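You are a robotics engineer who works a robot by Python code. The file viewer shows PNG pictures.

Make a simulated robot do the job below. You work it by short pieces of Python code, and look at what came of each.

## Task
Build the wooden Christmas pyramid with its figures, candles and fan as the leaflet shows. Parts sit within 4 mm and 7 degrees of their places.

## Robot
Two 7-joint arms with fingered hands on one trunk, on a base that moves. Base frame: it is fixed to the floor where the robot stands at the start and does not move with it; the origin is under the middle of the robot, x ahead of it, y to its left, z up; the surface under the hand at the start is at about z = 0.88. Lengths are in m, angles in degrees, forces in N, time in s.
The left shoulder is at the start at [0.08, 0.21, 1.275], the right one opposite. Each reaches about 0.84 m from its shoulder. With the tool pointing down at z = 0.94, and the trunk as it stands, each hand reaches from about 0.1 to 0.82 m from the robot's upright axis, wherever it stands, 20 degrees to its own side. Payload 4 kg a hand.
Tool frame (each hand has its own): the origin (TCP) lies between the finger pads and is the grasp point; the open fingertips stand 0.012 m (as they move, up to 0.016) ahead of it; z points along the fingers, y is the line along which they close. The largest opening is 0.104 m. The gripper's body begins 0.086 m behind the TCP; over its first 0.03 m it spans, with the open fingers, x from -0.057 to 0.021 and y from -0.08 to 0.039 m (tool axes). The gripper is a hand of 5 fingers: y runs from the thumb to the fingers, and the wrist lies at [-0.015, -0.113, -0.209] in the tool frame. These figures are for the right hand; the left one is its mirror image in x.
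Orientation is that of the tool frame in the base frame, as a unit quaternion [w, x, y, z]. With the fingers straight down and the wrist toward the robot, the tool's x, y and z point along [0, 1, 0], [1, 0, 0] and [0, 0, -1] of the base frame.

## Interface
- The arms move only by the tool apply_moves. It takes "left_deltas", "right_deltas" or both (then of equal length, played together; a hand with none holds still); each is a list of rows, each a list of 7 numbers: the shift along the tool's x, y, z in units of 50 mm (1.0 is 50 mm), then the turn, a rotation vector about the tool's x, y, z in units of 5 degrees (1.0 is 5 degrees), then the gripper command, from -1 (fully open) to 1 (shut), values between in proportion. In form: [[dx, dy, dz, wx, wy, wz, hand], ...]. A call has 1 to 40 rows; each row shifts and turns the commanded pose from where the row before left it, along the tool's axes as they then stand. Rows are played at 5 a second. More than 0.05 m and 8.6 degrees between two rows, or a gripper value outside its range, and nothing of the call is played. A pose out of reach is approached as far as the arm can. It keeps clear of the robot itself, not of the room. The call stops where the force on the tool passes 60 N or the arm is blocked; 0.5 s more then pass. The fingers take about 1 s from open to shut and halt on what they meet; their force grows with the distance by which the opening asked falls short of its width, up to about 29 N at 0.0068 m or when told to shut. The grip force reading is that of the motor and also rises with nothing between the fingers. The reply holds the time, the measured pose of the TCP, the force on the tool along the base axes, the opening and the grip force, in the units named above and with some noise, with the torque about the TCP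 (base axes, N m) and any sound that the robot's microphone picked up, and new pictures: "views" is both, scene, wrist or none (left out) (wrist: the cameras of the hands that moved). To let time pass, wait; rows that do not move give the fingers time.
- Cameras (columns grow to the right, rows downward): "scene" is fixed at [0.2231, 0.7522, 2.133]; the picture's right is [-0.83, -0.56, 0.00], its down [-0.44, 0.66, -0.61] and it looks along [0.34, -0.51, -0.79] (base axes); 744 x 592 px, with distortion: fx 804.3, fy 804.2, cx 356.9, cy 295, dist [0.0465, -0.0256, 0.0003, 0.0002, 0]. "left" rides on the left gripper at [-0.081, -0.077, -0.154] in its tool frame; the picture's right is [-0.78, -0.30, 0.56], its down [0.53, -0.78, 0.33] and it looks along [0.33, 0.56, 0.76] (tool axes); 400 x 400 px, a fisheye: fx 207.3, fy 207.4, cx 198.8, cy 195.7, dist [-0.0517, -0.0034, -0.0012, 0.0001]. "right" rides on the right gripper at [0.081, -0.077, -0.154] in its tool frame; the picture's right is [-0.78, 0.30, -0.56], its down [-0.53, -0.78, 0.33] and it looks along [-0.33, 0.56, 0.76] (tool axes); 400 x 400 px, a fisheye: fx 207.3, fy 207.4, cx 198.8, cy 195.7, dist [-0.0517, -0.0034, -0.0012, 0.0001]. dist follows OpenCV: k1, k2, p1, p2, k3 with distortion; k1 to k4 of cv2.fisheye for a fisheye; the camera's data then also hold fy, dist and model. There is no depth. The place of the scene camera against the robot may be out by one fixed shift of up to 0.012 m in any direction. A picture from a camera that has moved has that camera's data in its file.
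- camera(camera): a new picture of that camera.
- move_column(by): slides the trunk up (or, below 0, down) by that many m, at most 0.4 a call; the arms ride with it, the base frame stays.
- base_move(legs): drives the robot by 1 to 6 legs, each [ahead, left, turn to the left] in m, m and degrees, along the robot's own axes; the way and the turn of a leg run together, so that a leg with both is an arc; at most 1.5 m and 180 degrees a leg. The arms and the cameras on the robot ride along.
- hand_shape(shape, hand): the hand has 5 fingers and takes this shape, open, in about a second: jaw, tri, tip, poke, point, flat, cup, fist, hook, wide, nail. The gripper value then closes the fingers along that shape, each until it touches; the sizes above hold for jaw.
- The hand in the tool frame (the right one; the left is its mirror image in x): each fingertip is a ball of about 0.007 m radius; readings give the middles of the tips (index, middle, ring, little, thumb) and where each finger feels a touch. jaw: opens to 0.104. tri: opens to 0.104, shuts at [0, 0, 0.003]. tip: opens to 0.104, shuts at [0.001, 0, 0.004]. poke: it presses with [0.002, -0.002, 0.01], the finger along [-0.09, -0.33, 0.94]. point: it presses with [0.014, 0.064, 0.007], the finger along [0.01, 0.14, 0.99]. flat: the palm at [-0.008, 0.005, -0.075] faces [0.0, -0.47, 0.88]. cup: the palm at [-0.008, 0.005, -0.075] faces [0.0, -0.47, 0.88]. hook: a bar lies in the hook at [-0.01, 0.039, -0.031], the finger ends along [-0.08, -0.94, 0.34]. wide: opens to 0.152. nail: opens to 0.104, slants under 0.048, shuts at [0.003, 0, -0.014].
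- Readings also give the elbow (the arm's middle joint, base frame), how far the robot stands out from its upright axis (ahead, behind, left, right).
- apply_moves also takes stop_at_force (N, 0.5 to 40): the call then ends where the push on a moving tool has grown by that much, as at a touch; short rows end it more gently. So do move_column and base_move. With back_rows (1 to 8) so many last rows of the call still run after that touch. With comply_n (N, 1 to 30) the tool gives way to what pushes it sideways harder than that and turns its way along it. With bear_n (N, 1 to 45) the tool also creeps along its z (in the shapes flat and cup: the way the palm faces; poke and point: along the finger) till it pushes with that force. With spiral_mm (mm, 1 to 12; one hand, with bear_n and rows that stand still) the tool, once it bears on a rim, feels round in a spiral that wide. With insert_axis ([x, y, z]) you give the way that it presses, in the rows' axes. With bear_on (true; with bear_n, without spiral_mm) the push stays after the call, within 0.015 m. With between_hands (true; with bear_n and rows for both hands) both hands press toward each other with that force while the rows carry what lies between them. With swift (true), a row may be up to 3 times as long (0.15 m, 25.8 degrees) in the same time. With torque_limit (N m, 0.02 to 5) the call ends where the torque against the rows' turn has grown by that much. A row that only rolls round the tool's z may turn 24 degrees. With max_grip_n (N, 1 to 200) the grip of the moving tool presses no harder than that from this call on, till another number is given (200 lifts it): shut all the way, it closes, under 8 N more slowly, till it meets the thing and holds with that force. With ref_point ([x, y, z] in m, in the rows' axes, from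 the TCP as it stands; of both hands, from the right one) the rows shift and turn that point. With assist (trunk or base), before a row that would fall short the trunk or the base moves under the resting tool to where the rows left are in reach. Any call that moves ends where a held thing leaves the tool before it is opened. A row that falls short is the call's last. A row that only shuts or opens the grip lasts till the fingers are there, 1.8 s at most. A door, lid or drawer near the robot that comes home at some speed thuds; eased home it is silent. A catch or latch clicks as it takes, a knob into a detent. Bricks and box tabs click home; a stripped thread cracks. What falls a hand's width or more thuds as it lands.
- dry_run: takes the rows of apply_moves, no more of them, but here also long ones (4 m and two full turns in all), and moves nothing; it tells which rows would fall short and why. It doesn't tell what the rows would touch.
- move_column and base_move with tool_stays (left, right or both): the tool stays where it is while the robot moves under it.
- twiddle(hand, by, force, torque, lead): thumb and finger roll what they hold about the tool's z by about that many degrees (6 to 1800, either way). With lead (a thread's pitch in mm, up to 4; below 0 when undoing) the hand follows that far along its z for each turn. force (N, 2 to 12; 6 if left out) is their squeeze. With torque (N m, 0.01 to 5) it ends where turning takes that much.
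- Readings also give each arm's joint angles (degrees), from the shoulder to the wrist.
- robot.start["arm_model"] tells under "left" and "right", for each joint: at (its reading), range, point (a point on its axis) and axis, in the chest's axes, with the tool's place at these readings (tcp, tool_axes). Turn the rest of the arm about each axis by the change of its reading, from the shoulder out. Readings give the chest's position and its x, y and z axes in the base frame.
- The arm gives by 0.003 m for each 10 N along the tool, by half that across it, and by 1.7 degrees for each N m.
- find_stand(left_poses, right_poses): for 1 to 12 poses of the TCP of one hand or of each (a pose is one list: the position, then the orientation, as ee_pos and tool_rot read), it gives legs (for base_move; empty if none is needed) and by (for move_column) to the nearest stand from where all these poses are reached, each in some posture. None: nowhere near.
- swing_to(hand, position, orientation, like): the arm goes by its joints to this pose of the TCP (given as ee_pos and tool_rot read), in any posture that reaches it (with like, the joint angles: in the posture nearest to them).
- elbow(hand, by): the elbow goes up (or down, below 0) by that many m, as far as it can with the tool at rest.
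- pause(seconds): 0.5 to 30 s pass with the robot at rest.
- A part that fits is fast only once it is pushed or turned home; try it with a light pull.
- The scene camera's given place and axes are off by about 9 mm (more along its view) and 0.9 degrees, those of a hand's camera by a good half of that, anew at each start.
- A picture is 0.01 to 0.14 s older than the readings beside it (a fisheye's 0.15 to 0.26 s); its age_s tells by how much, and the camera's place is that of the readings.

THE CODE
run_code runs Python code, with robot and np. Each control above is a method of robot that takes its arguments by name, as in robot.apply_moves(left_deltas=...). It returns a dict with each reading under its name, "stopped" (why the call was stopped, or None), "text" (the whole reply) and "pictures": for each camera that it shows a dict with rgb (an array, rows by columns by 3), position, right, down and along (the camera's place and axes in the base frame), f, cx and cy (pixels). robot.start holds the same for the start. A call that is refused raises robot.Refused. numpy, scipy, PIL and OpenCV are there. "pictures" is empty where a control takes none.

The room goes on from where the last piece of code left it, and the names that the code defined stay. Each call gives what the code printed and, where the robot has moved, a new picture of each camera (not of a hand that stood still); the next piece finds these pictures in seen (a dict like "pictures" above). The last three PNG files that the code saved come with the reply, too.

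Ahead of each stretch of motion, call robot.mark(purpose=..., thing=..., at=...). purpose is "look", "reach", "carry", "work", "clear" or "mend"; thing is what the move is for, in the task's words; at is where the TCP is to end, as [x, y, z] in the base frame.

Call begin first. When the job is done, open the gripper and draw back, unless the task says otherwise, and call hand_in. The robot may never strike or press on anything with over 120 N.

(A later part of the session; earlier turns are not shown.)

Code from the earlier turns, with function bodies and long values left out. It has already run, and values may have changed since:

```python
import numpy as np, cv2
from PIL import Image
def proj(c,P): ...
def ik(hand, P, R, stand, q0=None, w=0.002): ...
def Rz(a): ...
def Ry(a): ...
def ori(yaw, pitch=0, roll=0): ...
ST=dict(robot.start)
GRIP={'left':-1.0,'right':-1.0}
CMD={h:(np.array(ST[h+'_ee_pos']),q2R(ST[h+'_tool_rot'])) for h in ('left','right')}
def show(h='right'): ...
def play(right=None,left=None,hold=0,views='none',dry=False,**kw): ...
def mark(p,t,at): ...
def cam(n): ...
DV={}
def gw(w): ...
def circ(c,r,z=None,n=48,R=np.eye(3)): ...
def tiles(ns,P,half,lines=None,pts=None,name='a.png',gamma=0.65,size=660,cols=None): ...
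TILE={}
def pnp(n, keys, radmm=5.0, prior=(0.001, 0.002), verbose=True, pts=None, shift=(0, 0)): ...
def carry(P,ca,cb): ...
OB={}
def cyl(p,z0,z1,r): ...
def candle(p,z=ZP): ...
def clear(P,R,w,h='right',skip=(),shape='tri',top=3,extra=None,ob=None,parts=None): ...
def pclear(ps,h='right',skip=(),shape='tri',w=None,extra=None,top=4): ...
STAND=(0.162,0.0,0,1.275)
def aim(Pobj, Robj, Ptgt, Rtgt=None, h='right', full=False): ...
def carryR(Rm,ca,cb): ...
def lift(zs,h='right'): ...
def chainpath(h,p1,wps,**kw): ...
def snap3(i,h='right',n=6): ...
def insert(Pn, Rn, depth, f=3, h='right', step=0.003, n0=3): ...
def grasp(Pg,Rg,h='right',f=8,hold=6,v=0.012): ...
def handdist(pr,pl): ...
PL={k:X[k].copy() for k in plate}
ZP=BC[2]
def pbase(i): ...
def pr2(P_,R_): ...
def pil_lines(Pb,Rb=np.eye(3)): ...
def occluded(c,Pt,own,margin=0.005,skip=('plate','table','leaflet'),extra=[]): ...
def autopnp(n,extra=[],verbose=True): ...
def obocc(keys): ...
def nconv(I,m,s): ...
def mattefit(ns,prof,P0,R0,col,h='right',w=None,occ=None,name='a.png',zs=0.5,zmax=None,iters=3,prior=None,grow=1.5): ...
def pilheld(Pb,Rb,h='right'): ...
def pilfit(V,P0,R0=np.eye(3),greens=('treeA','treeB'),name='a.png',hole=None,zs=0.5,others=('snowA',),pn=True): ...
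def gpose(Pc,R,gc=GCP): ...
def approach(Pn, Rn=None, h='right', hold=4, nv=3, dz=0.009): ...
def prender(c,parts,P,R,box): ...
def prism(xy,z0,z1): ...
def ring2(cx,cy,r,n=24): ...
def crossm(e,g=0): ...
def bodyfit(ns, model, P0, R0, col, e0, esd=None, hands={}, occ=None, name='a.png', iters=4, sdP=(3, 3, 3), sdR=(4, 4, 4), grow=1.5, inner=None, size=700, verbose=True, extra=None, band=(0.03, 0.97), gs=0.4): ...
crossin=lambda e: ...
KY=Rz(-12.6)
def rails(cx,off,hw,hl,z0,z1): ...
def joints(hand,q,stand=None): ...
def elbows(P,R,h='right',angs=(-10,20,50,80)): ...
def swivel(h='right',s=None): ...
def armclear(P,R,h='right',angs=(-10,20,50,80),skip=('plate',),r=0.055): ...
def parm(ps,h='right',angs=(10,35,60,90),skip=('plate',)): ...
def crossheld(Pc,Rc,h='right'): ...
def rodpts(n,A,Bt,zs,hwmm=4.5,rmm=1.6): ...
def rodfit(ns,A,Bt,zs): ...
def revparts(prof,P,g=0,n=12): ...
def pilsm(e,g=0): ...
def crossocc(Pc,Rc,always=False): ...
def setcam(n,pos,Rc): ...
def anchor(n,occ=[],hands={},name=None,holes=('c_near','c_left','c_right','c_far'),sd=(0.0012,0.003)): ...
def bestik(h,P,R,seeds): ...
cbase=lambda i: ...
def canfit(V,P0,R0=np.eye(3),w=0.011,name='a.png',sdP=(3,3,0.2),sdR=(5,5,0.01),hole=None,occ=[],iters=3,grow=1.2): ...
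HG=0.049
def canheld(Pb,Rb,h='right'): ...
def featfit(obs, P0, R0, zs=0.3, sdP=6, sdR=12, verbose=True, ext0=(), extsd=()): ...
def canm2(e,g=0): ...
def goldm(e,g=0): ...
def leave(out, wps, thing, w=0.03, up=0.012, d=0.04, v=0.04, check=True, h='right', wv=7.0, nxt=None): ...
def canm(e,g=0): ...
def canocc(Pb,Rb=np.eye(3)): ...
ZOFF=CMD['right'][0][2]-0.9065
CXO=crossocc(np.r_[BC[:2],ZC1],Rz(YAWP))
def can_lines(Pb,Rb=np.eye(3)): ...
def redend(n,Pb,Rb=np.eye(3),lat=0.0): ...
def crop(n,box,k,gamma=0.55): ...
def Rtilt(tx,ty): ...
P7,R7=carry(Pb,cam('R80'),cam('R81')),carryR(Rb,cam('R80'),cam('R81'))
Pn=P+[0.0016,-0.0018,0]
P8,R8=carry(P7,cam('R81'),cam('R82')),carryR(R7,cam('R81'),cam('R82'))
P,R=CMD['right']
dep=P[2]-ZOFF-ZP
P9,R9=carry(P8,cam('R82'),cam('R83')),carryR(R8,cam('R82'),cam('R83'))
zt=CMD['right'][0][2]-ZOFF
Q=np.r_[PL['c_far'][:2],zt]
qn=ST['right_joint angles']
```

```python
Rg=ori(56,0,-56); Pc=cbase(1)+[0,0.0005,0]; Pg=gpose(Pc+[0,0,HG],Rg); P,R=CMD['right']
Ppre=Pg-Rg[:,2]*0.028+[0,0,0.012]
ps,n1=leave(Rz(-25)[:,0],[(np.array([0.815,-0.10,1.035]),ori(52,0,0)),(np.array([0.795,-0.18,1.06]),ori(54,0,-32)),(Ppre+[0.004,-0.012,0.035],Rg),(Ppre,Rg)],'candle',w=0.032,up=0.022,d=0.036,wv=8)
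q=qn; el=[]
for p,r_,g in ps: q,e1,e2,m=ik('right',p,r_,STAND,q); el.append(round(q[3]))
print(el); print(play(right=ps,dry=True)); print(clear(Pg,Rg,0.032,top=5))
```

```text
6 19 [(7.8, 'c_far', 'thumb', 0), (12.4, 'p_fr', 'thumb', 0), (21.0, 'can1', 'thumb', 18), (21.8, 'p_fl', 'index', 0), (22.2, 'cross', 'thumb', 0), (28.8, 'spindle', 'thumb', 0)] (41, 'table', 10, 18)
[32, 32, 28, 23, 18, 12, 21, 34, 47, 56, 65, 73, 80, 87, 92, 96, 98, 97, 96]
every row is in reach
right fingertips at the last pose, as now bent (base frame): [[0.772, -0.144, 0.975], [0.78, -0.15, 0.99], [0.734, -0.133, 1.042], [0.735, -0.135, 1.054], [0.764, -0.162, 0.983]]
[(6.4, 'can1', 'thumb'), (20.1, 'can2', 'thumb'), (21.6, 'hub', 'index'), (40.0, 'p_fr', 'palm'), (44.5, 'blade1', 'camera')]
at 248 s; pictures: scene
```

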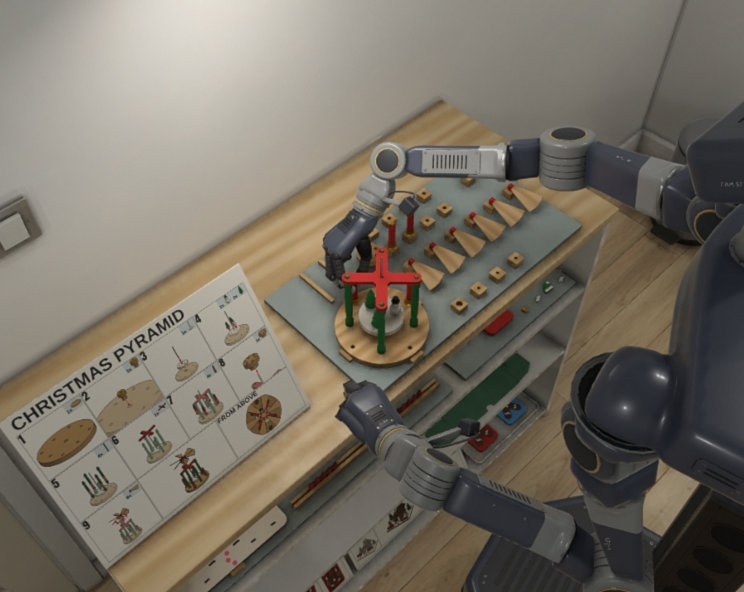

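```python
P,R=CMD['right']; g=gw(0.032); out=Rz(-27)[:,0]
ps=chainpath('right',[(P+[0,0,0.0005],R,g)]*2,[(P+out*0.018+[0,0,0.008],R@Ry(-3)),(P+out*0.036+[0,0,0.024],Rz(-3)@R@Ry(-9))],v=0.014,ease=False); n1=len(ps)
ps=chainpath('right',ps,[(np.array([0.815,-0.10,1.035]),ori(52,0,-5)),(np.array([0.795,-0.18,1.06]),ori(54,0,-32)),(Ppre+[0.004,-0.012,0.035],Rg),(Ppre,Rg)],v=0.04,w=8,blend=0.03)
g0=GRIP['right']; GRIP['right']=g; c=pclear(ps,top=6); print(n1,len(ps),c,parm(ps)); GRIP['right']=g0
assert c[0][0]>5 and c[1][0]>10 and c[2][0]>15
mark('clear','candle',ps[n1-1][0]); play(right=ps[:n1])
mark('reach','candle',Pg); play(right=ps[n1:],hold=3); show('right'); print(swivel(),ST['right_elbow'])
V=snap3(84)
anchor('R84',[CXO],{'right':0.03},holes=())
Pc2,Rc2=canfit(['R84','S84'],Pc,w=0.031,sdR=(0.5,0.5,0.01),sdP=(2,2,1.5))
DV.pop('R84'); Pc1,Rc1=canfit(['R84'],Pc,w=0.031,sdR=(0.5,0.5,0.01),name=None)
tiles(['R84','S84'],PL['c_far']+[0,0,0.035],0.05,name='b.png',size=550,lines=can_lines(PL['c_far'])[:3])
```

```text
6 18 [(7.8, 'c_far', 'thumb', 0), (12.4, 'p_fr', 'thumb', 0), (21.0, 'can1', 'thumb', 17), (21.8, 'p_fl', 'index', 0), (22.2, 'cross', 'thumb', 0), (28.8, 'spindle', 'thumb', 0)] (41, 'table', 10, 17)
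t 253.9 right P [ 0.7687 -0.1513  0.9852] err mm [-0.5  1.   0.1] rot err [0.02 0.03 0.29] F [-0.3, -1.0, -1.5] T [0.0, -0.01, 0.0] w 0.0332 gf 0.1 stopped None
88 [0.4409, -0.4197, 1.1852]
fine right [ 0.769  -0.1516  0.9854] vs cmd mm [-0.2  0.7  0.3] deg [-0.1  -0.04  0.24]
R84 anchor: scene shift at pillar tops [ 1.53 -1.47  1.68] dv [  1.4  -1.   -2.3   2.2 -16.3  -8.6] []
fit P [ 0.7904 -0.1687  0.9063] shift [ 0.18 -0.93 -0.17] tilt [0.18 0.57] yaw -0.0 e [0.] g [0.15 0.  ] sd [1.18 0.38 0.3  0.25 0.46 0.01] cost 22.4
fit P [ 0.7963 -0.1694  0.9067] shift [ 6.03 -1.69  0.19] tilt [-0.07 -0.04] yaw -0.0 e [0.] g [0.28] sd [1.2  0.3  0.19 0.22 0.44 0.01] cost 26.6
at 254 s; pictures: scene, right, a.png, b.png
```

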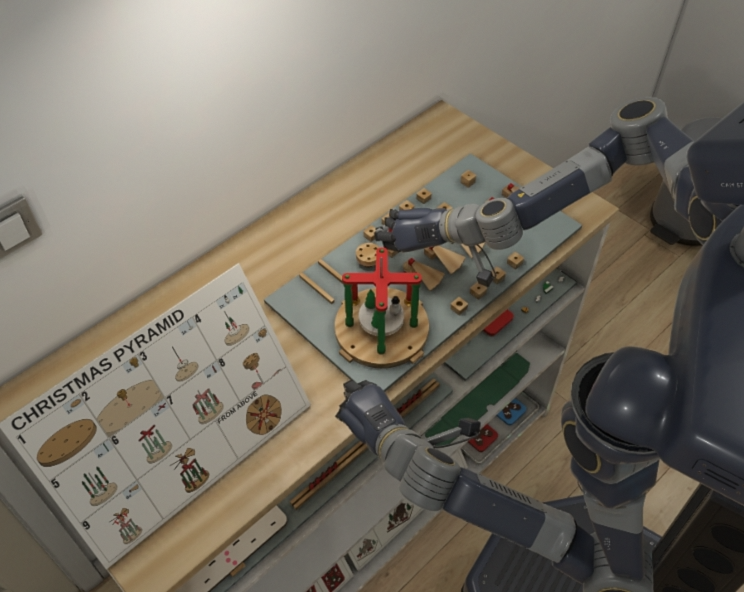

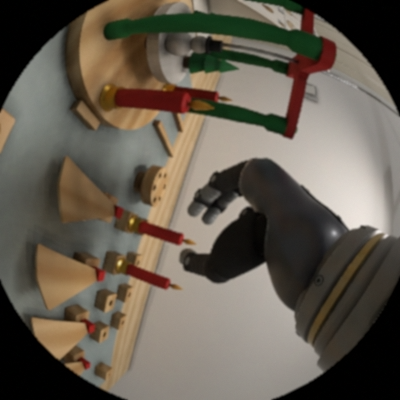

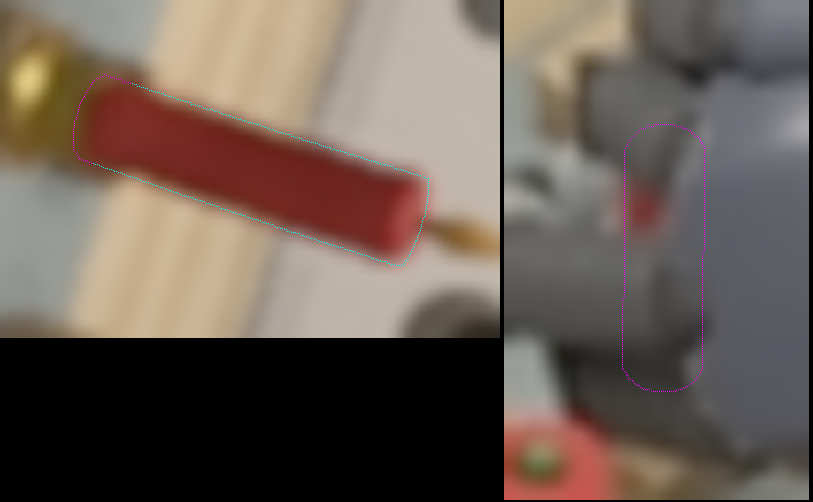

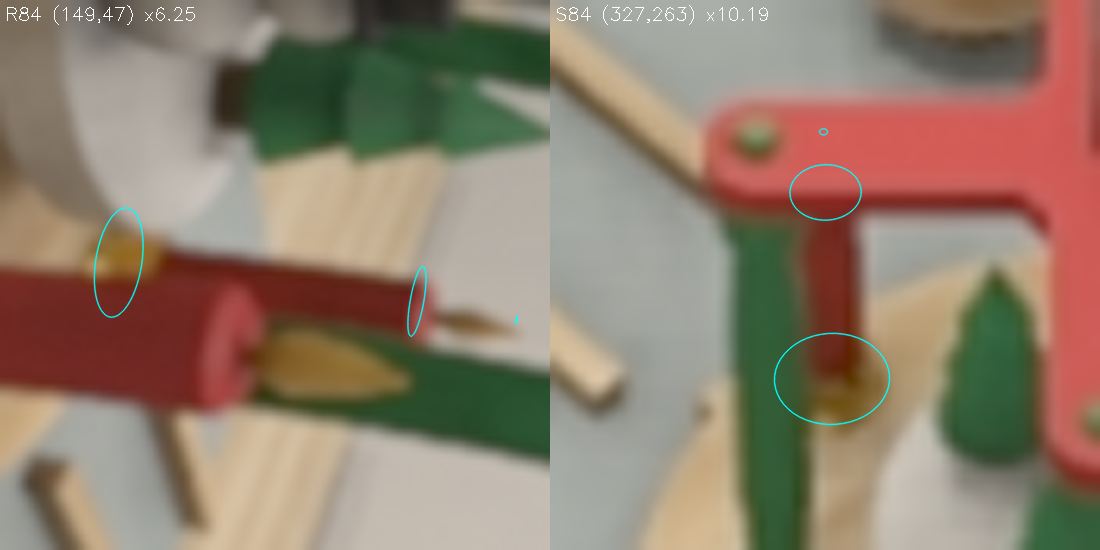

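```python
Pc=np.array([0.7904,-0.1686,0.9065]); Pg=gpose(Pc+[0,0,HG-0.002],Rg); mark('reach','candle',Pg)
r=grasp(Pg,Rg,f=10,v=0.012)
V=snap3(85); ZOFF=CMD['right'][0][2]-0.9065
def sv(n,P,zr,hw,size=900):
    c=cam(n); v=P-c['position']; v[2]=0; v/=np.linalg.norm(v); s=np.cross(v,[0,0,1]); k=size/(zr[1]-zr[0])
    zz,xx=np.mgrid[zr[1]:zr[0]:size*1j,-hw:hw:int(2*hw*k)*1j]; uv=proj(c,(P+xx[...,None]*s+zz[...,None]*np.array([0,0,1])).reshape(-1,3)).reshape(*zz.shape,2).astype(np.float32)
    a=cv2.remap(c['f32'].astype(np.float32),uv[...,0],uv[...,1],cv2.INTER_CUBIC); a=(255*(np.clip(a,0,255)/np.percentile(a,99.5)).clip(0,1)**0.6).astype(np.uint8).copy()
    for z in np.arange(np.ceil(zr[0]*200)/200,zr[1],0.005):
        y=int((zr[1]-z)*k); cv2.putText(a,'%d'%round(z*1000),(2,y+4),0,0.4,(0,255,255),1)
        for x in np.arange(-np.floor(hw*200)/200,hw,0.005): cv2.circle(a,(int((x+hw)*k),y),2 if abs(x)<1e-6 else 1,(0,255,255),-1)
    return a
Image.fromarray(np.hstack([sv('R84',PL['c_right'],(-0.012,0.088),0.022),sv('R85',PL['c_right'],(-0.012,0.088),0.022),sv('R85',Pc,(-0.012,0.088),0.022),sv('R85',cbase(2)+[0,0.0015,0],(-0.012,0.088),0.022)])).save('a.png')
```

```text
t 258.1 right P [ 0.7876 -0.166   0.9557] err mm [-1.   0.1  0.2] rot err [-0.05  0.1  -0.29] F [1.1, 0.7, 0.2] T [0.03, 0.0, -0.02] w 0.009 gf 6.8 stopped None
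[[0.007, 0.0081, 0.0042], [-0.009, 0.0071, 0.0043], [-0.0244, -0.0063, -0.064], [-0.0355, -0.0074, -0.0689], [0.0003, -0.0155, 0.0036]] [[0.0061, 0.0041, 0.006], [-0.0074, 0.0024, 0.0021], None, None, [-0.0013, -0.0107, 0.0025]]
fine right [ 0.7876 -0.1666  0.956 ] vs cmd mm [-1.  -0.5  0.5] deg [-0.05  0.04 -0.26]
at 258 s; pictures: scene, right, a.png
```

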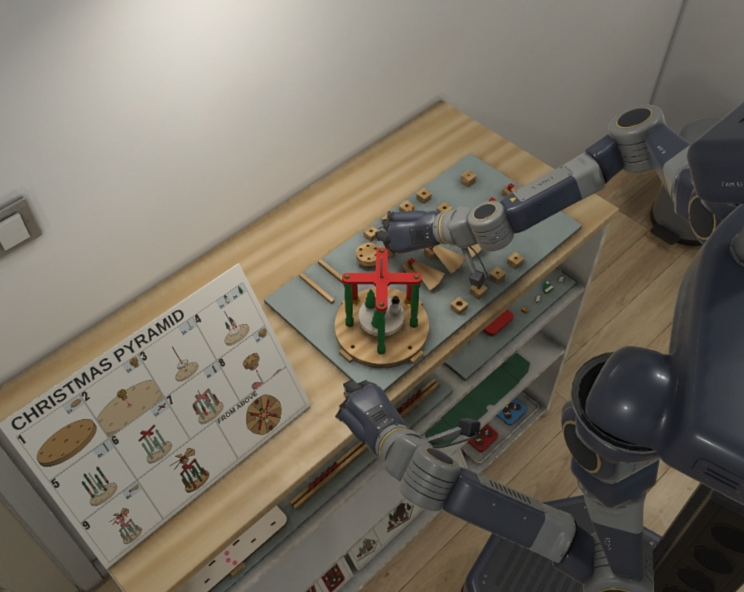

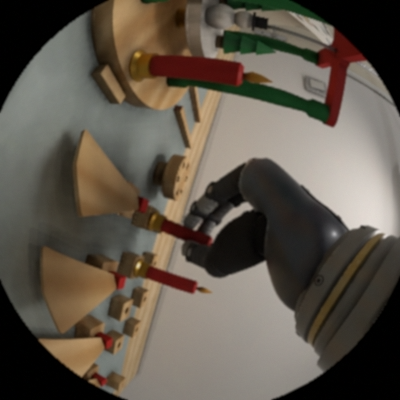

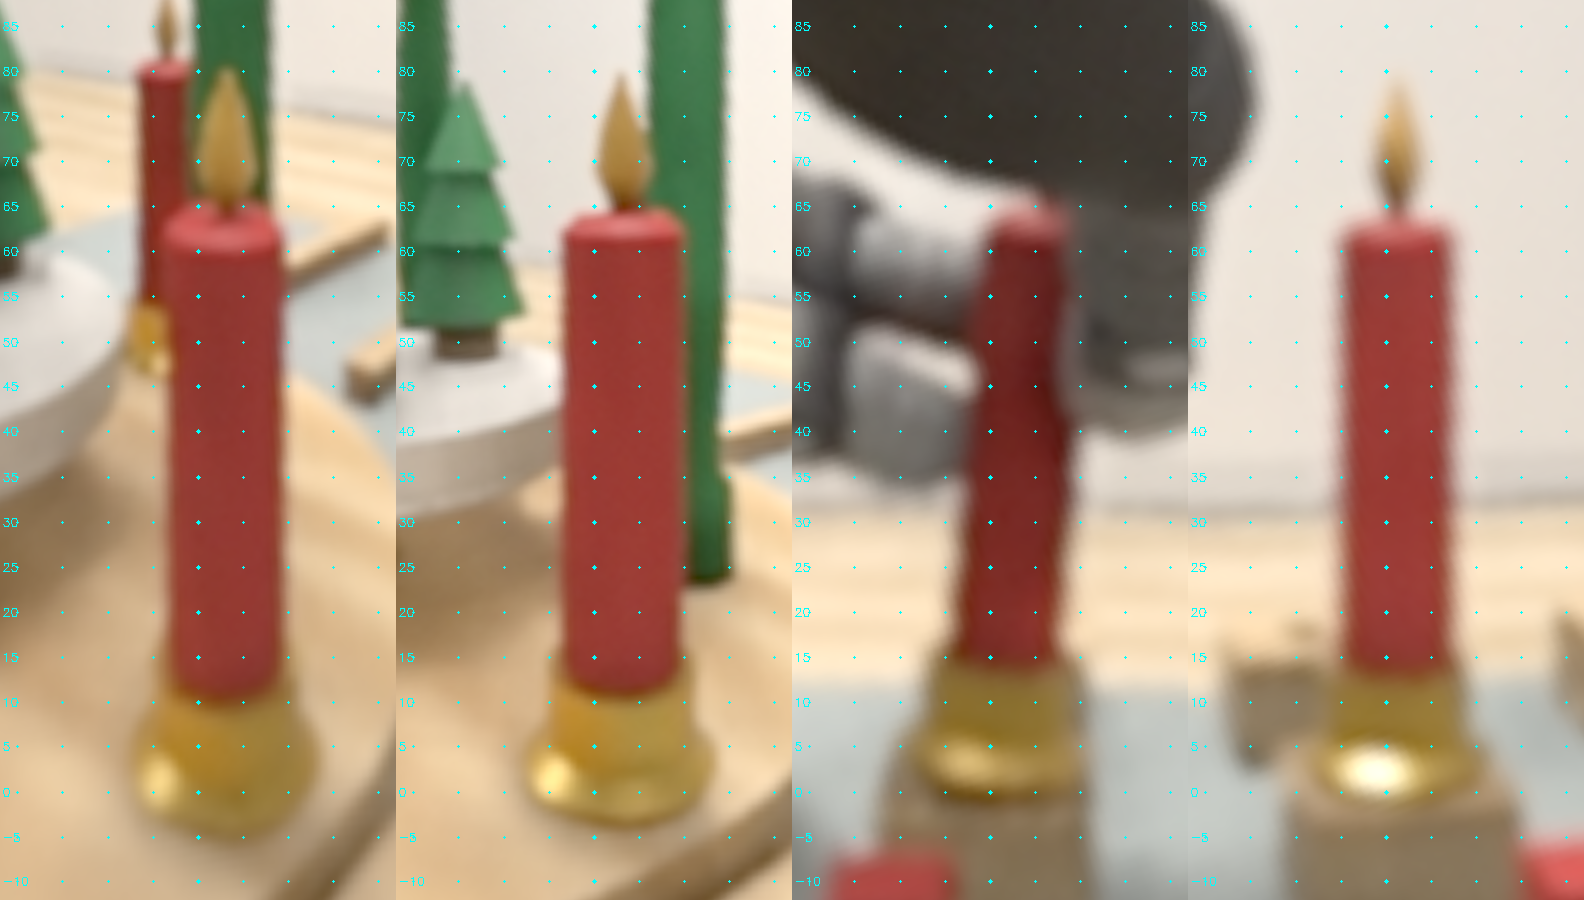

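```python
def canm(e,g=0): return revparts([(0.0065,0.014),(0.0065,0.03),(0.0065,0.046),(0.0065,0.0612),(0.0058,0.0622)],np.zeros(3),g,n=16)
def canocc(Pb,Rb=np.eye(3)): return (np.array([Pb+Rb[:,2]*z for z in (0.003,0.009,0.068,0.073)]),np.array([0.009,0.0065,0.002,0.002]),True)
def can_lines(Pb,Rb=np.eye(3)): return [circ(Pb+Rb[:,2]*z,r_,R=Rb) for r_,z in ((0.0105,0.003),(0.0065,0.014),(0.0065,0.062),(0.0007,0.080),(0.003,-0.010))]
def candle(p,z=ZP): return [cyl(p,z,z+0.014,0.011),cyl(p,z,z+0.063,0.0065),cyl(p,z,z+0.080,0.0035)]
for k in ('c_right','c_far'): OB[k]=candle(PL[k])
OB['can2']=candle(cbase(2)+[0,0.0012,0]); OB.pop('can1')
Pq,Rq=canfit(['R85'],Pc,sdP=(1,1,1),sdR=(3,3,0.01),w=0.009)
P,R=CMD['right']; print('in tool',((Pq+Rq[:,2]*HG-P)@R*1000).round(1),ZOFF)
ex=canheld(Pq,Rq); p1=lift([0.003,0.009,0.018,0.03])
Rn=ori(80,0,-54); Pn=PL['c_near']+[0,0,0.026]-Rn@((Pq-P)@R)
wps=[(P+[-0.012,0.0,0.06],R),(np.array([0.70,-0.16,1.022]),ori(64,0,-55)),(np.array([0.605,-0.09,1.015]),ori(74,0,-54)),(Pn+KY@[-0.035,-0.012,0.012],Rn),(Pn+[0,0,0.004],Rn),(Pn,Rn)]
ps=chainpath('right',p1,wps,v=0.034,blend=0.03)
print(len(ps),pclear(ps,extra=ex,w=0.010,top=8),parm(ps,angs=(30,60,90))); print(min(handdist(ps,[(*CMD['left'],0)])))
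print(play(right=ps,dry=True))
```

```text
fit P [ 0.79   -0.1691  0.9073] shift [-0.36 -0.48  0.75] tilt [-1.77 -4.14] yaw -0.06 e [0.] g [0.07] sd [0.91 0.24 0.29 0.37 1.9  0.07] cost 38.8
in tool [-2.4 -4.4  3.4] 0.0494912644366895
18 [(7.3, 'table', 'held', 0), (13.5, 'plate', 'held', 17), (20.3, 'hub', 'held', 0), (20.9, 'spindle', 'held', 17), (22.0, 'can2', 'thumb', 0), (23.3, 'p_nl', 'middle', 17), (26.2, 'p_nr', 'thumb', 17), (27.9, 'cross', 'middle', 11)] (60, 'table', 30, 17)
105
every row is in reach
right fingertips at the last pose, as now bent (base frame): [[0.629, 0.032, 0.971], [0.638, 0.029, 0.985], [0.591, 0.024, 1.038], [0.593, 0.023, 1.049], [0.628, 0.008, 0.978]]
at 258 s; pictures: scene, a.png
```

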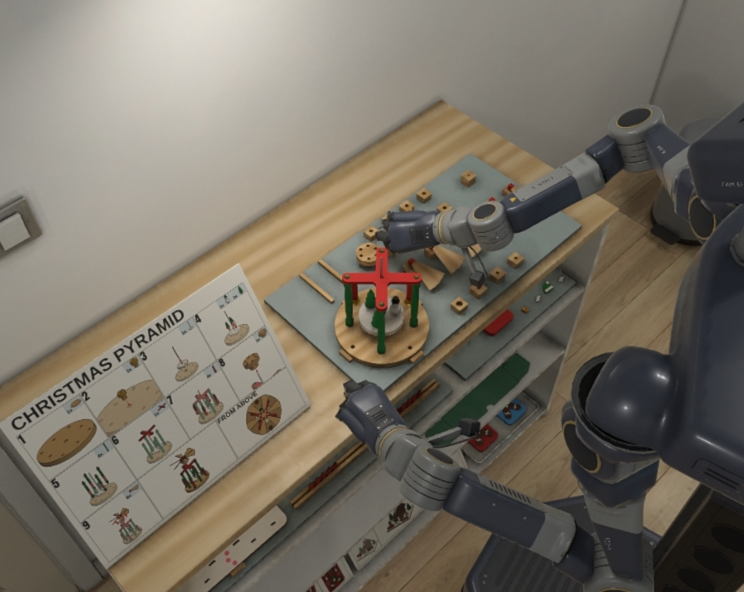

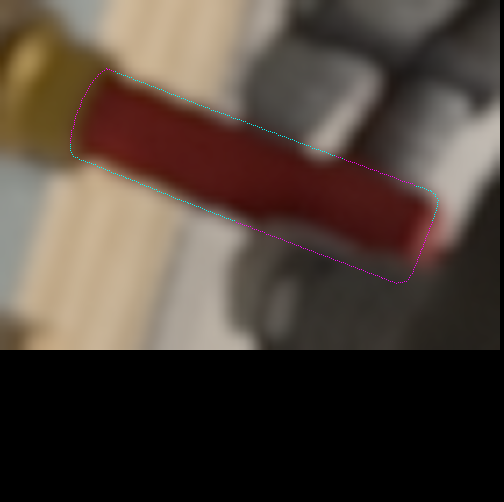

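```python
p1=[(P+Rq[:,2]*z,R,1) for z in (0.003,0.008,0.016,0.028)]
ps=chainpath('right',p1,wps,v=0.034,blend=0.03)
mark('carry','candle',Pn-[0,0,0.026]); play(right=ps,hold=4); show('right'); print(ST['right_fingertips'],ST['right_touch'],swivel())
V=snap3(86,n=8)
P0,R0=carry(Pq,cam('R85'),cam('R86')),carryR(Rq,cam('R85'),cam('R86'))
pnp('S86',['c_left','c_near'],radmm=4.5,prior=(0.0003,0.0003))
tiles(V,PL['c_near']+[0,0,0.045],0.06,name='b.png',size=620,gamma=0.55,lines=can_lines(P0,R0)+[circ(PL['c_near'],0.003)])
```

```text
t 262.6 right P [0.627  0.0219 0.9799] err mm [-0.8 -1.6 -1.1] rot err [ 0.09  0.14 -0.01] F [-0.3, 0.2, 0.6] T [0.01, 0.02, 0.0] w 0.0086 gf 6.4 stopped None
[[0.007, 0.0081, 0.0042], [-0.009, 0.0071, 0.0043], [-0.0254, -0.0054, -0.0645], [-0.0372, -0.0042, -0.07], [-0.0009, -0.0162, 0.0032]] [[0.0067, 0.0031, 0.0069], [-0.0075, 0.0019, 0.0035], None, None, [-0.0003, -0.0101, 0.0031]] 78
fine right [0.6271 0.0216 0.9797] vs cmd mm [-0.7 -1.9 -1.3] deg [ 0.04  0.13 -0.02]
S86 pnp dv [-0.   0.   0.  -0.1 -0.1 -0. ] res {'c_left': 0.08, 'c_near': 0.06}
at 263 s; pictures: scene, right, b.png
```

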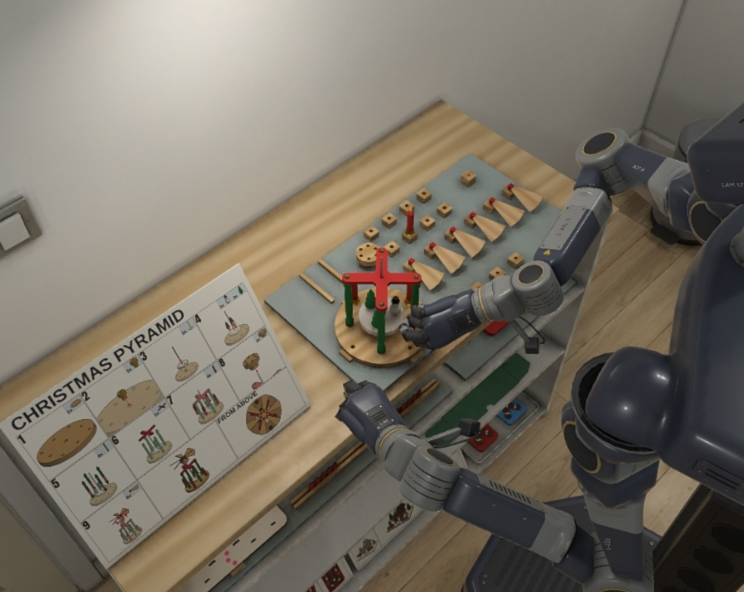

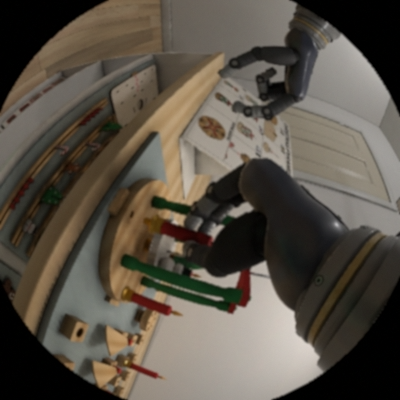

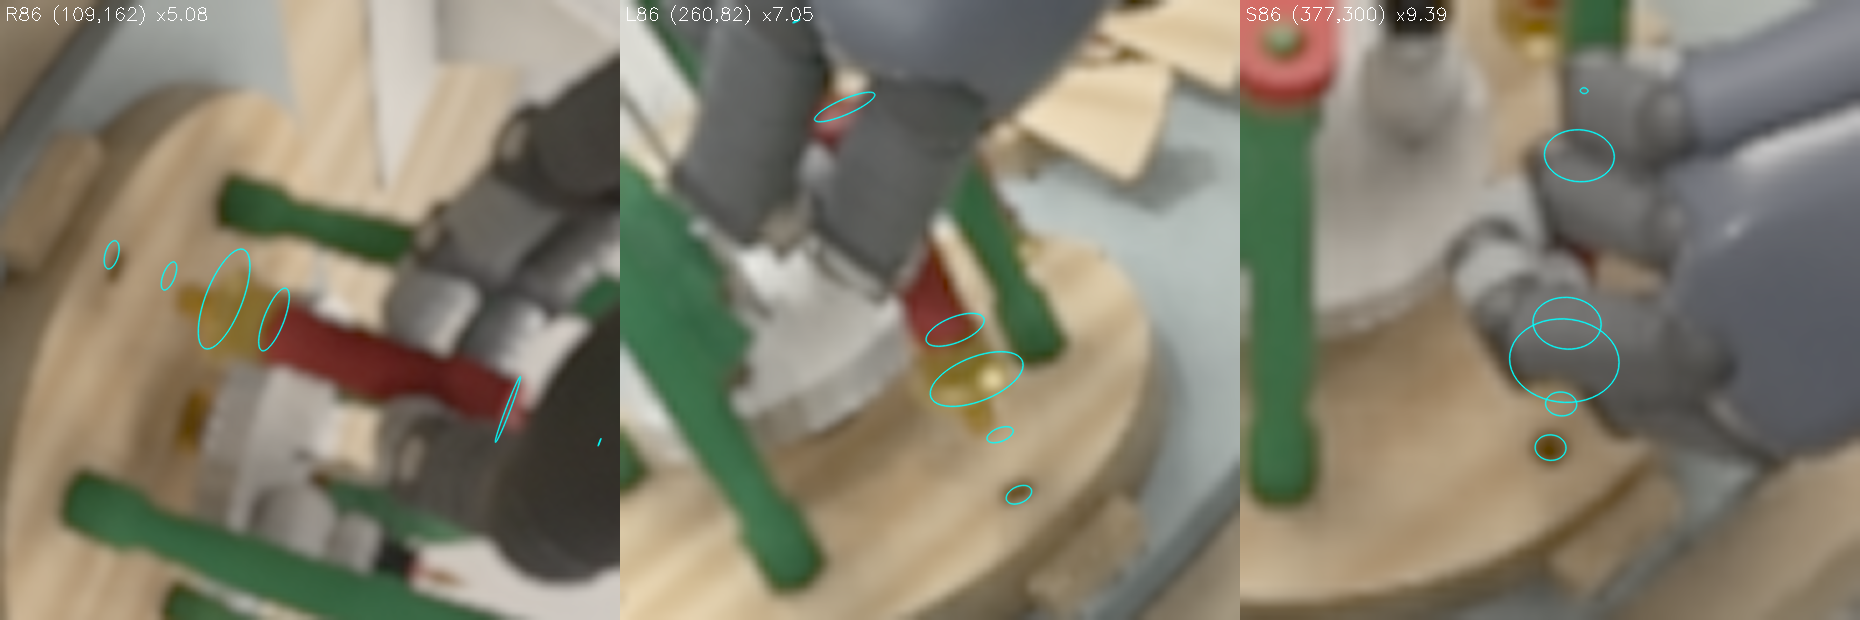

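```python
HT={'right':0.009}
def candocc(Pb,Rb): return (np.array([Pb+Rb[:,2]*z for z in np.arange(-0.008,0.08,0.004)]),np.array([0.004,0.004]+[0.0115]*3+[0.008]*17),False)
def anchor2(n,occ,holes,name=None):
    global occluded
    old=occluded; occluded=lambda *a,**k:None
    try: anchor(n,occ,HT,name=name,holes=holes)
    finally: occluded=old
anchor2('R86',[CXO,(*obocc(['c_right','c_far'])[:2],False)],('c_near',),name='c.png'); anchor2('L86',[CXO],('c_near','c_left'))
P0=P0+[0.001,-0.003,0.001]
Pf,Rf=canfit(['R86','L86'],P0,np.eye(3),w=0.009,sdP=(4,4,2),sdR=(6,6,0.01),hole=PL['c_near'],iters=4)
tiles(['R86','L86'],PL['c_near']+[0,0,0.028],0.04,name='b.png',size=800,gamma=0.6,lines=can_lines(Pf,Rf)+[circ(PL['c_near'],0.003)])
```

```text
R86 anchor: scene shift at pillar tops [ 0.6  -1.75  1.8 ] dv [-0.2 -2.6  0.4 -1.3 -3.9  0.9] ['c_near']
L86 anchor: scene shift at pillar tops [ 1.07 -0.25  0.25] dv [ 0.6  0.4 -1.1 -0.6 -1.9  1.3] ['c_near', 'c_left']
fit P [0.6304 0.0212 0.9293] shift [ 0.82  3.46 -2.59] tilt [ 2.76 -4.03] yaw 0.1 e [0.] g [ 0.7  -0.16] sd [0.76 0.24 0.29 0.45 1.76 0.07] cost 86.9
base-hole [ 0.98 -1.38 23.1 ] tip-hole [ 0.5  -0.68 13.13]
at 263 s; pictures: c.png, a.png, b.png
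```

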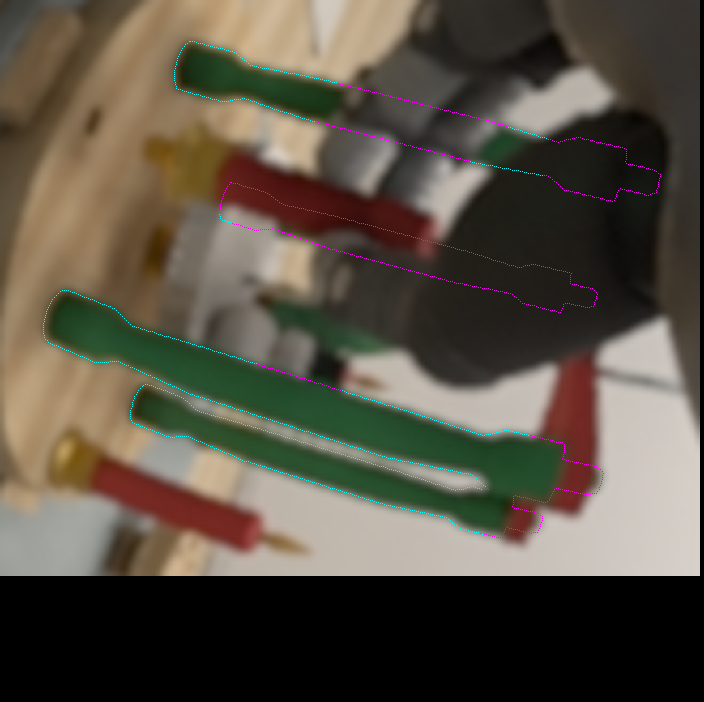

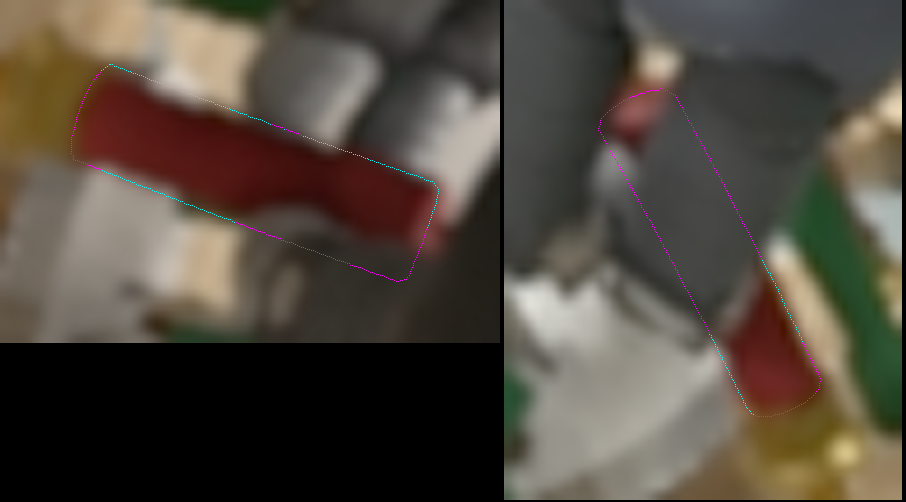

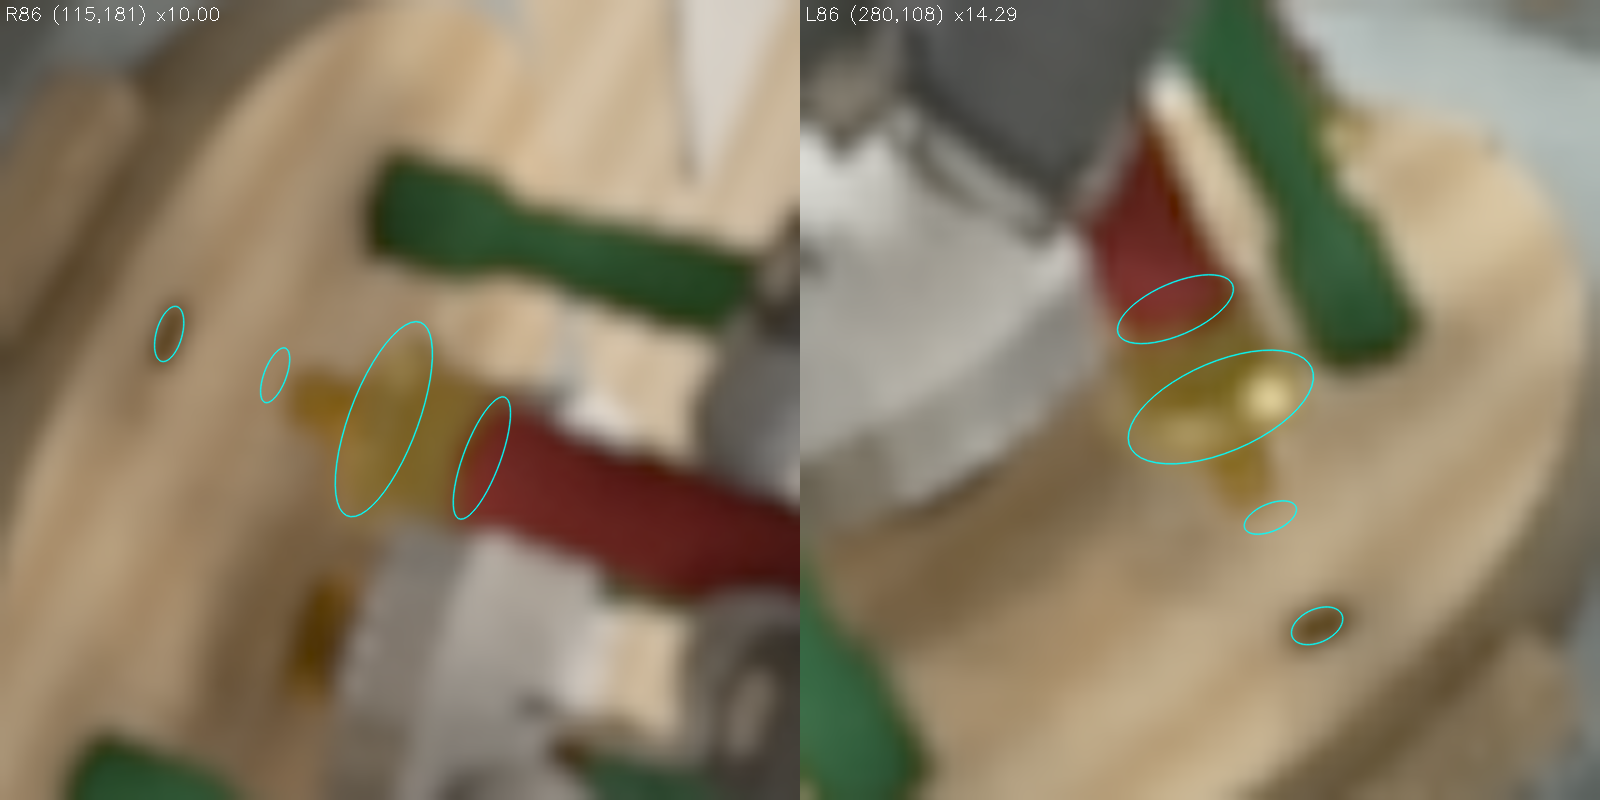

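```python
tiles(['R86','L86'],PL['c_near']+[0,0,0.05],0.047,name='a.png',size=900,gamma=0.5)
```

```text
at 263 s; pictures: a.png
```

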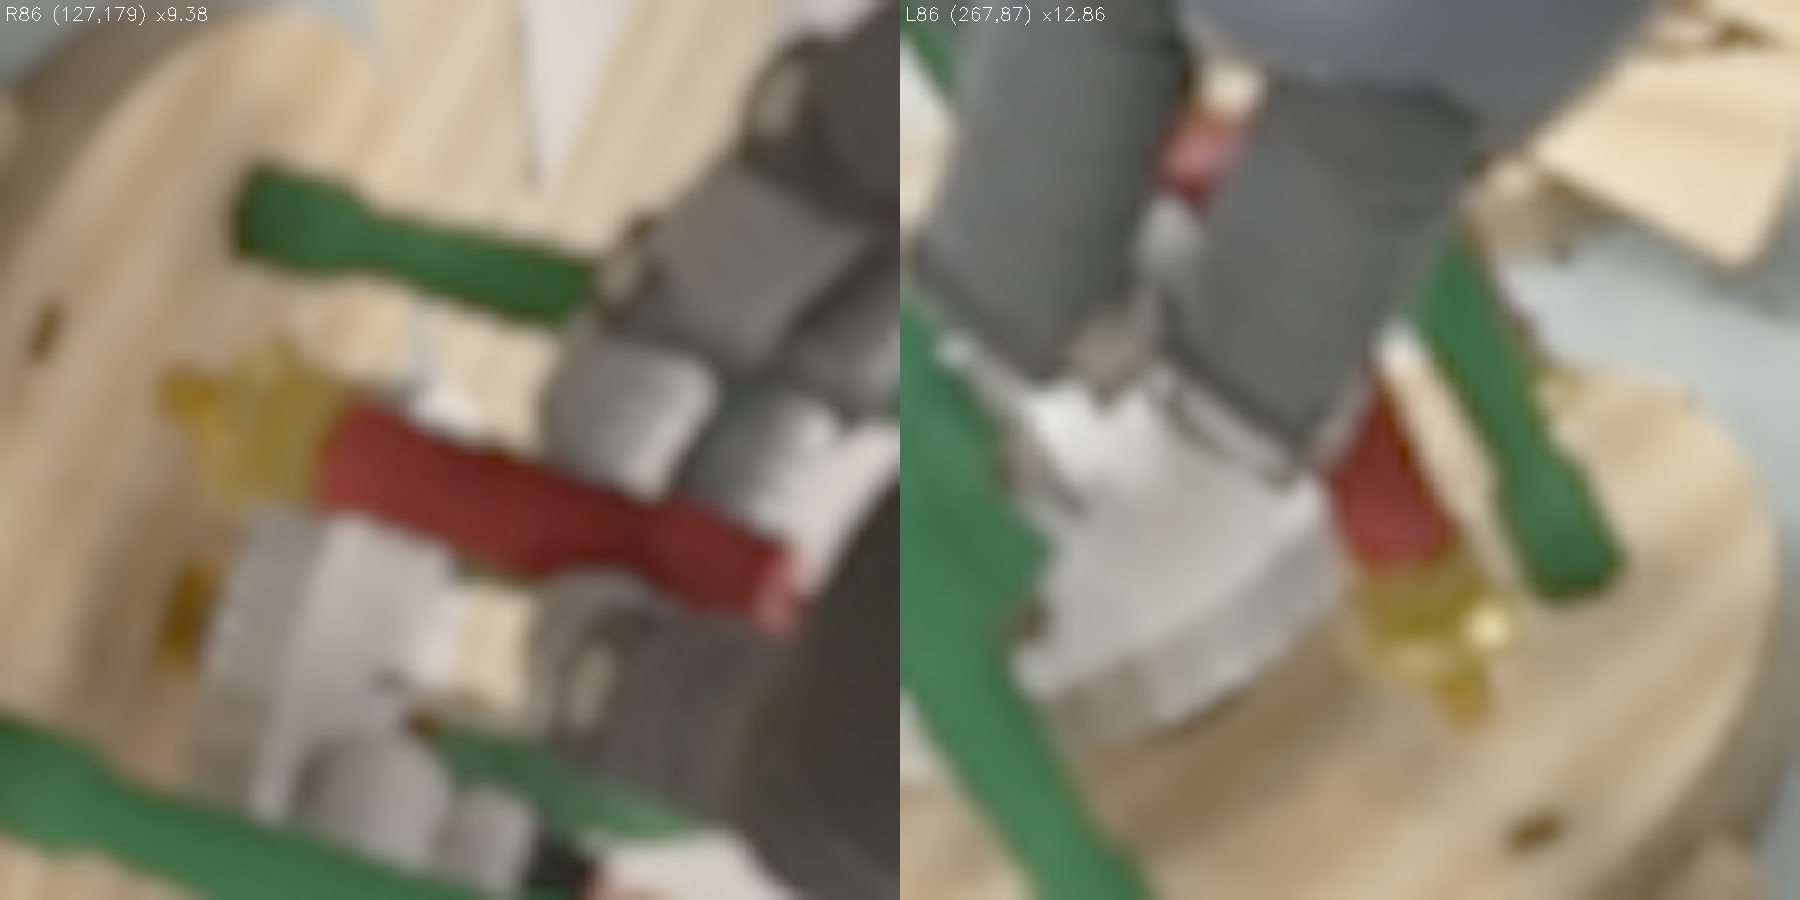

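```python
TR=TILE['R86']; TL=TILE['L86']
ob=[('R86','pt',TR(158,388),lambda e:e[0],0.5),('R86','side',TR(190,397),0.0,0.25)]+[('R86','ring',TR(*p),(0.0105,0.003),0.6) for p in [(278,338),(230,503)]]
ob+=[('R86','side',TR(*p),0.0065,0.3) for p in [(365,398),(470,440),(530,455),(750,528),(345,514),(440,548),(520,577)]]+[('R86','pt',TR(780,596),0.062,1.0)]
ob+=[('L86','pt',TL(570,722),lambda e:e[0]-0.001,0.5),('L86','side',TL(562,692),0.0,0.25)]+[('L86','ring',TL(*p),(0.0105,0.003),0.6) for p in [(445,645),(612,622)]]
ob+=[('L86','side',TL(*p),0.0065,0.3) for p in [(425,495),(440,548),(490,385),(540,505)]]+[('L86','ring',TL(295,172),(0.0065,0.061),1.0)]
Pf,Rf=featfit(ob,Pf,Rf,zs=3,ext0=(-0.009,),extsd=(1,))
print('base-hole',(Pf-PL['c_near'])*1000,(CMD['right'][0][2]-ZOFF-ZP)*1000); P,R=CMD['right']; print('in tool',((Pf+Rf[:,2]*HG-P)@R*1000).round(1))
tiles(['R86','L86'],PL['c_near']+[0,0,0.05],0.047,name='a.png',size=700,gamma=0.5,lines=can_lines(Pf,Rf)+[circ(PL['c_near'],0.003)])
Pn,Rn=aim(Pf,Rf,PL['c_near']+[0,0,0.0125]); print(clear(Pn,Rn,0.008,top=3),clear(Pn-[0,0,0.0125],Rn,0.03,top=3))
```

```text
feat shift [ 1.76 -0.49  1.29] tilt [-1.04 -3.38] ext [-9.44] sd [0.3  0.23 0.47 0.43 0.77 0.68] res [-0.5 -1.3  0.  -0.8 -1.9 -0.4 -2.3 -0.5 -0.8 -1.7 -1.9 -1.7  0.6 -0.3  0.6  0.7  0.5  0.5  0.4 -3.3 -0.2 -0.2 -1.2  0.3]
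base-hole [ 2.7397 -1.877  24.3842] 24.02169844049684
in tool [-2.6 -3.   4. ]
[(24.8, 'p_nl', 'middle'), (29.7, 'cross', 'little'), (30.7, 'p_nr', 'thumb')] [(19.3, 'p_nl', 'middle'), (24.3, 'p_nr', 'thumb'), (31.5, 'plate', 'index')]
at 263 s; pictures: a.png
```

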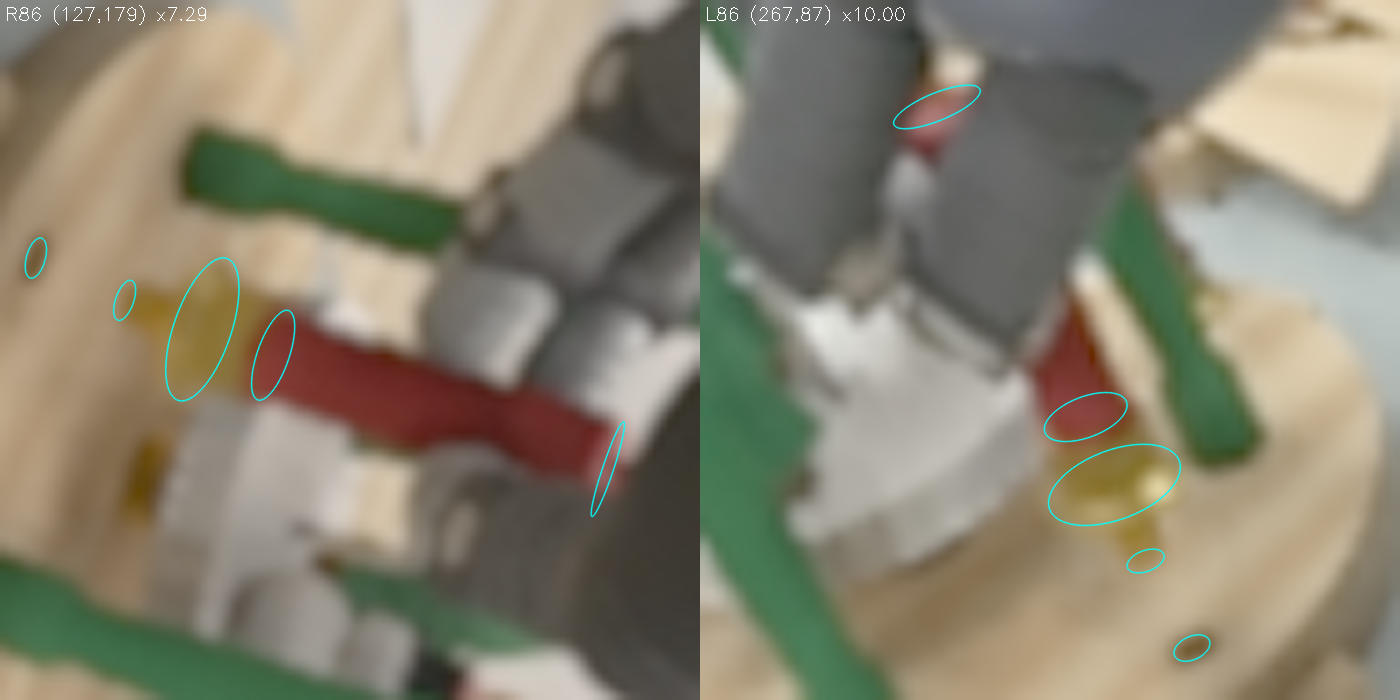

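```python
Pn=Pn+[-0.0003,-0.0007,-0.0003]
approach(Pn,Rn,dz=0.005)
V=snap3(87,n=8)
anchor2('R87',[CXO,(*obocc(['c_right','c_far'])[:2],False)],()); anchor2('L87',[CXO],('c_left',))
P1,R1=carry(Pf,cam('R86'),cam('R87')),carryR(Rf,cam('R86'),cam('R87')); print((P1-PL['c_near'])*1000,np.degrees(R1[:2,2]),(CMD['right'][0][2]-ZOFF-ZP)*1000)
def pegpic(ns,hole,Pb=None,Rb=np.eye(3),half=0.02,dz=0.009,size=700,name='a.png'):
    L=[circ(hole,0.003),np.array([hole,hole+[0,0,0.004]]),np.array([hole+[0,0,0.022],hole+[0,0,0.03]])]
    if Pb is not None: L+=[circ(Pb+Rb[:,2]*0.003,0.0105,R=Rb)]
    tiles(ns,hole+[0,0,dz],half,name=name,size=size,gamma=0.6,lines=L)
pegpic(['R87','L87'],PL['c_near'],P1,R1,size=800)
```

```text
t 264.5 right P [0.6269 0.0273 0.9673] err mm [ 1.9  1.6 -0.2] rot err [ 0.11 -0.22  0.1 ] F [0.3, -0.9, 0.1] T [-0.05, 0.0, -0.04] w 0.0086 gf 7.4 stopped None
fine right [0.6266 0.0274 0.9667] vs cmd mm [ 1.7  1.7 -0.7] deg [ 0.08 -0.27  0.08]
R87 anchor: scene shift at pillar tops [ 1.67 -0.29  0.82] dv [ 0.4 -2.7 -0.8 -6.  -4.5  1. ] []
L87 anchor: scene shift at pillar tops [ 1.47 -0.36  0.13] dv [ 0.6  0.6 -1.5 -0.1 -2.2  1.7] ['c_left']
[ 0.7725 -0.027  12.4514] [-0.3329 -0.0531] 11.040481094149012
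at 265 s; pictures: scene, right, a.png
```

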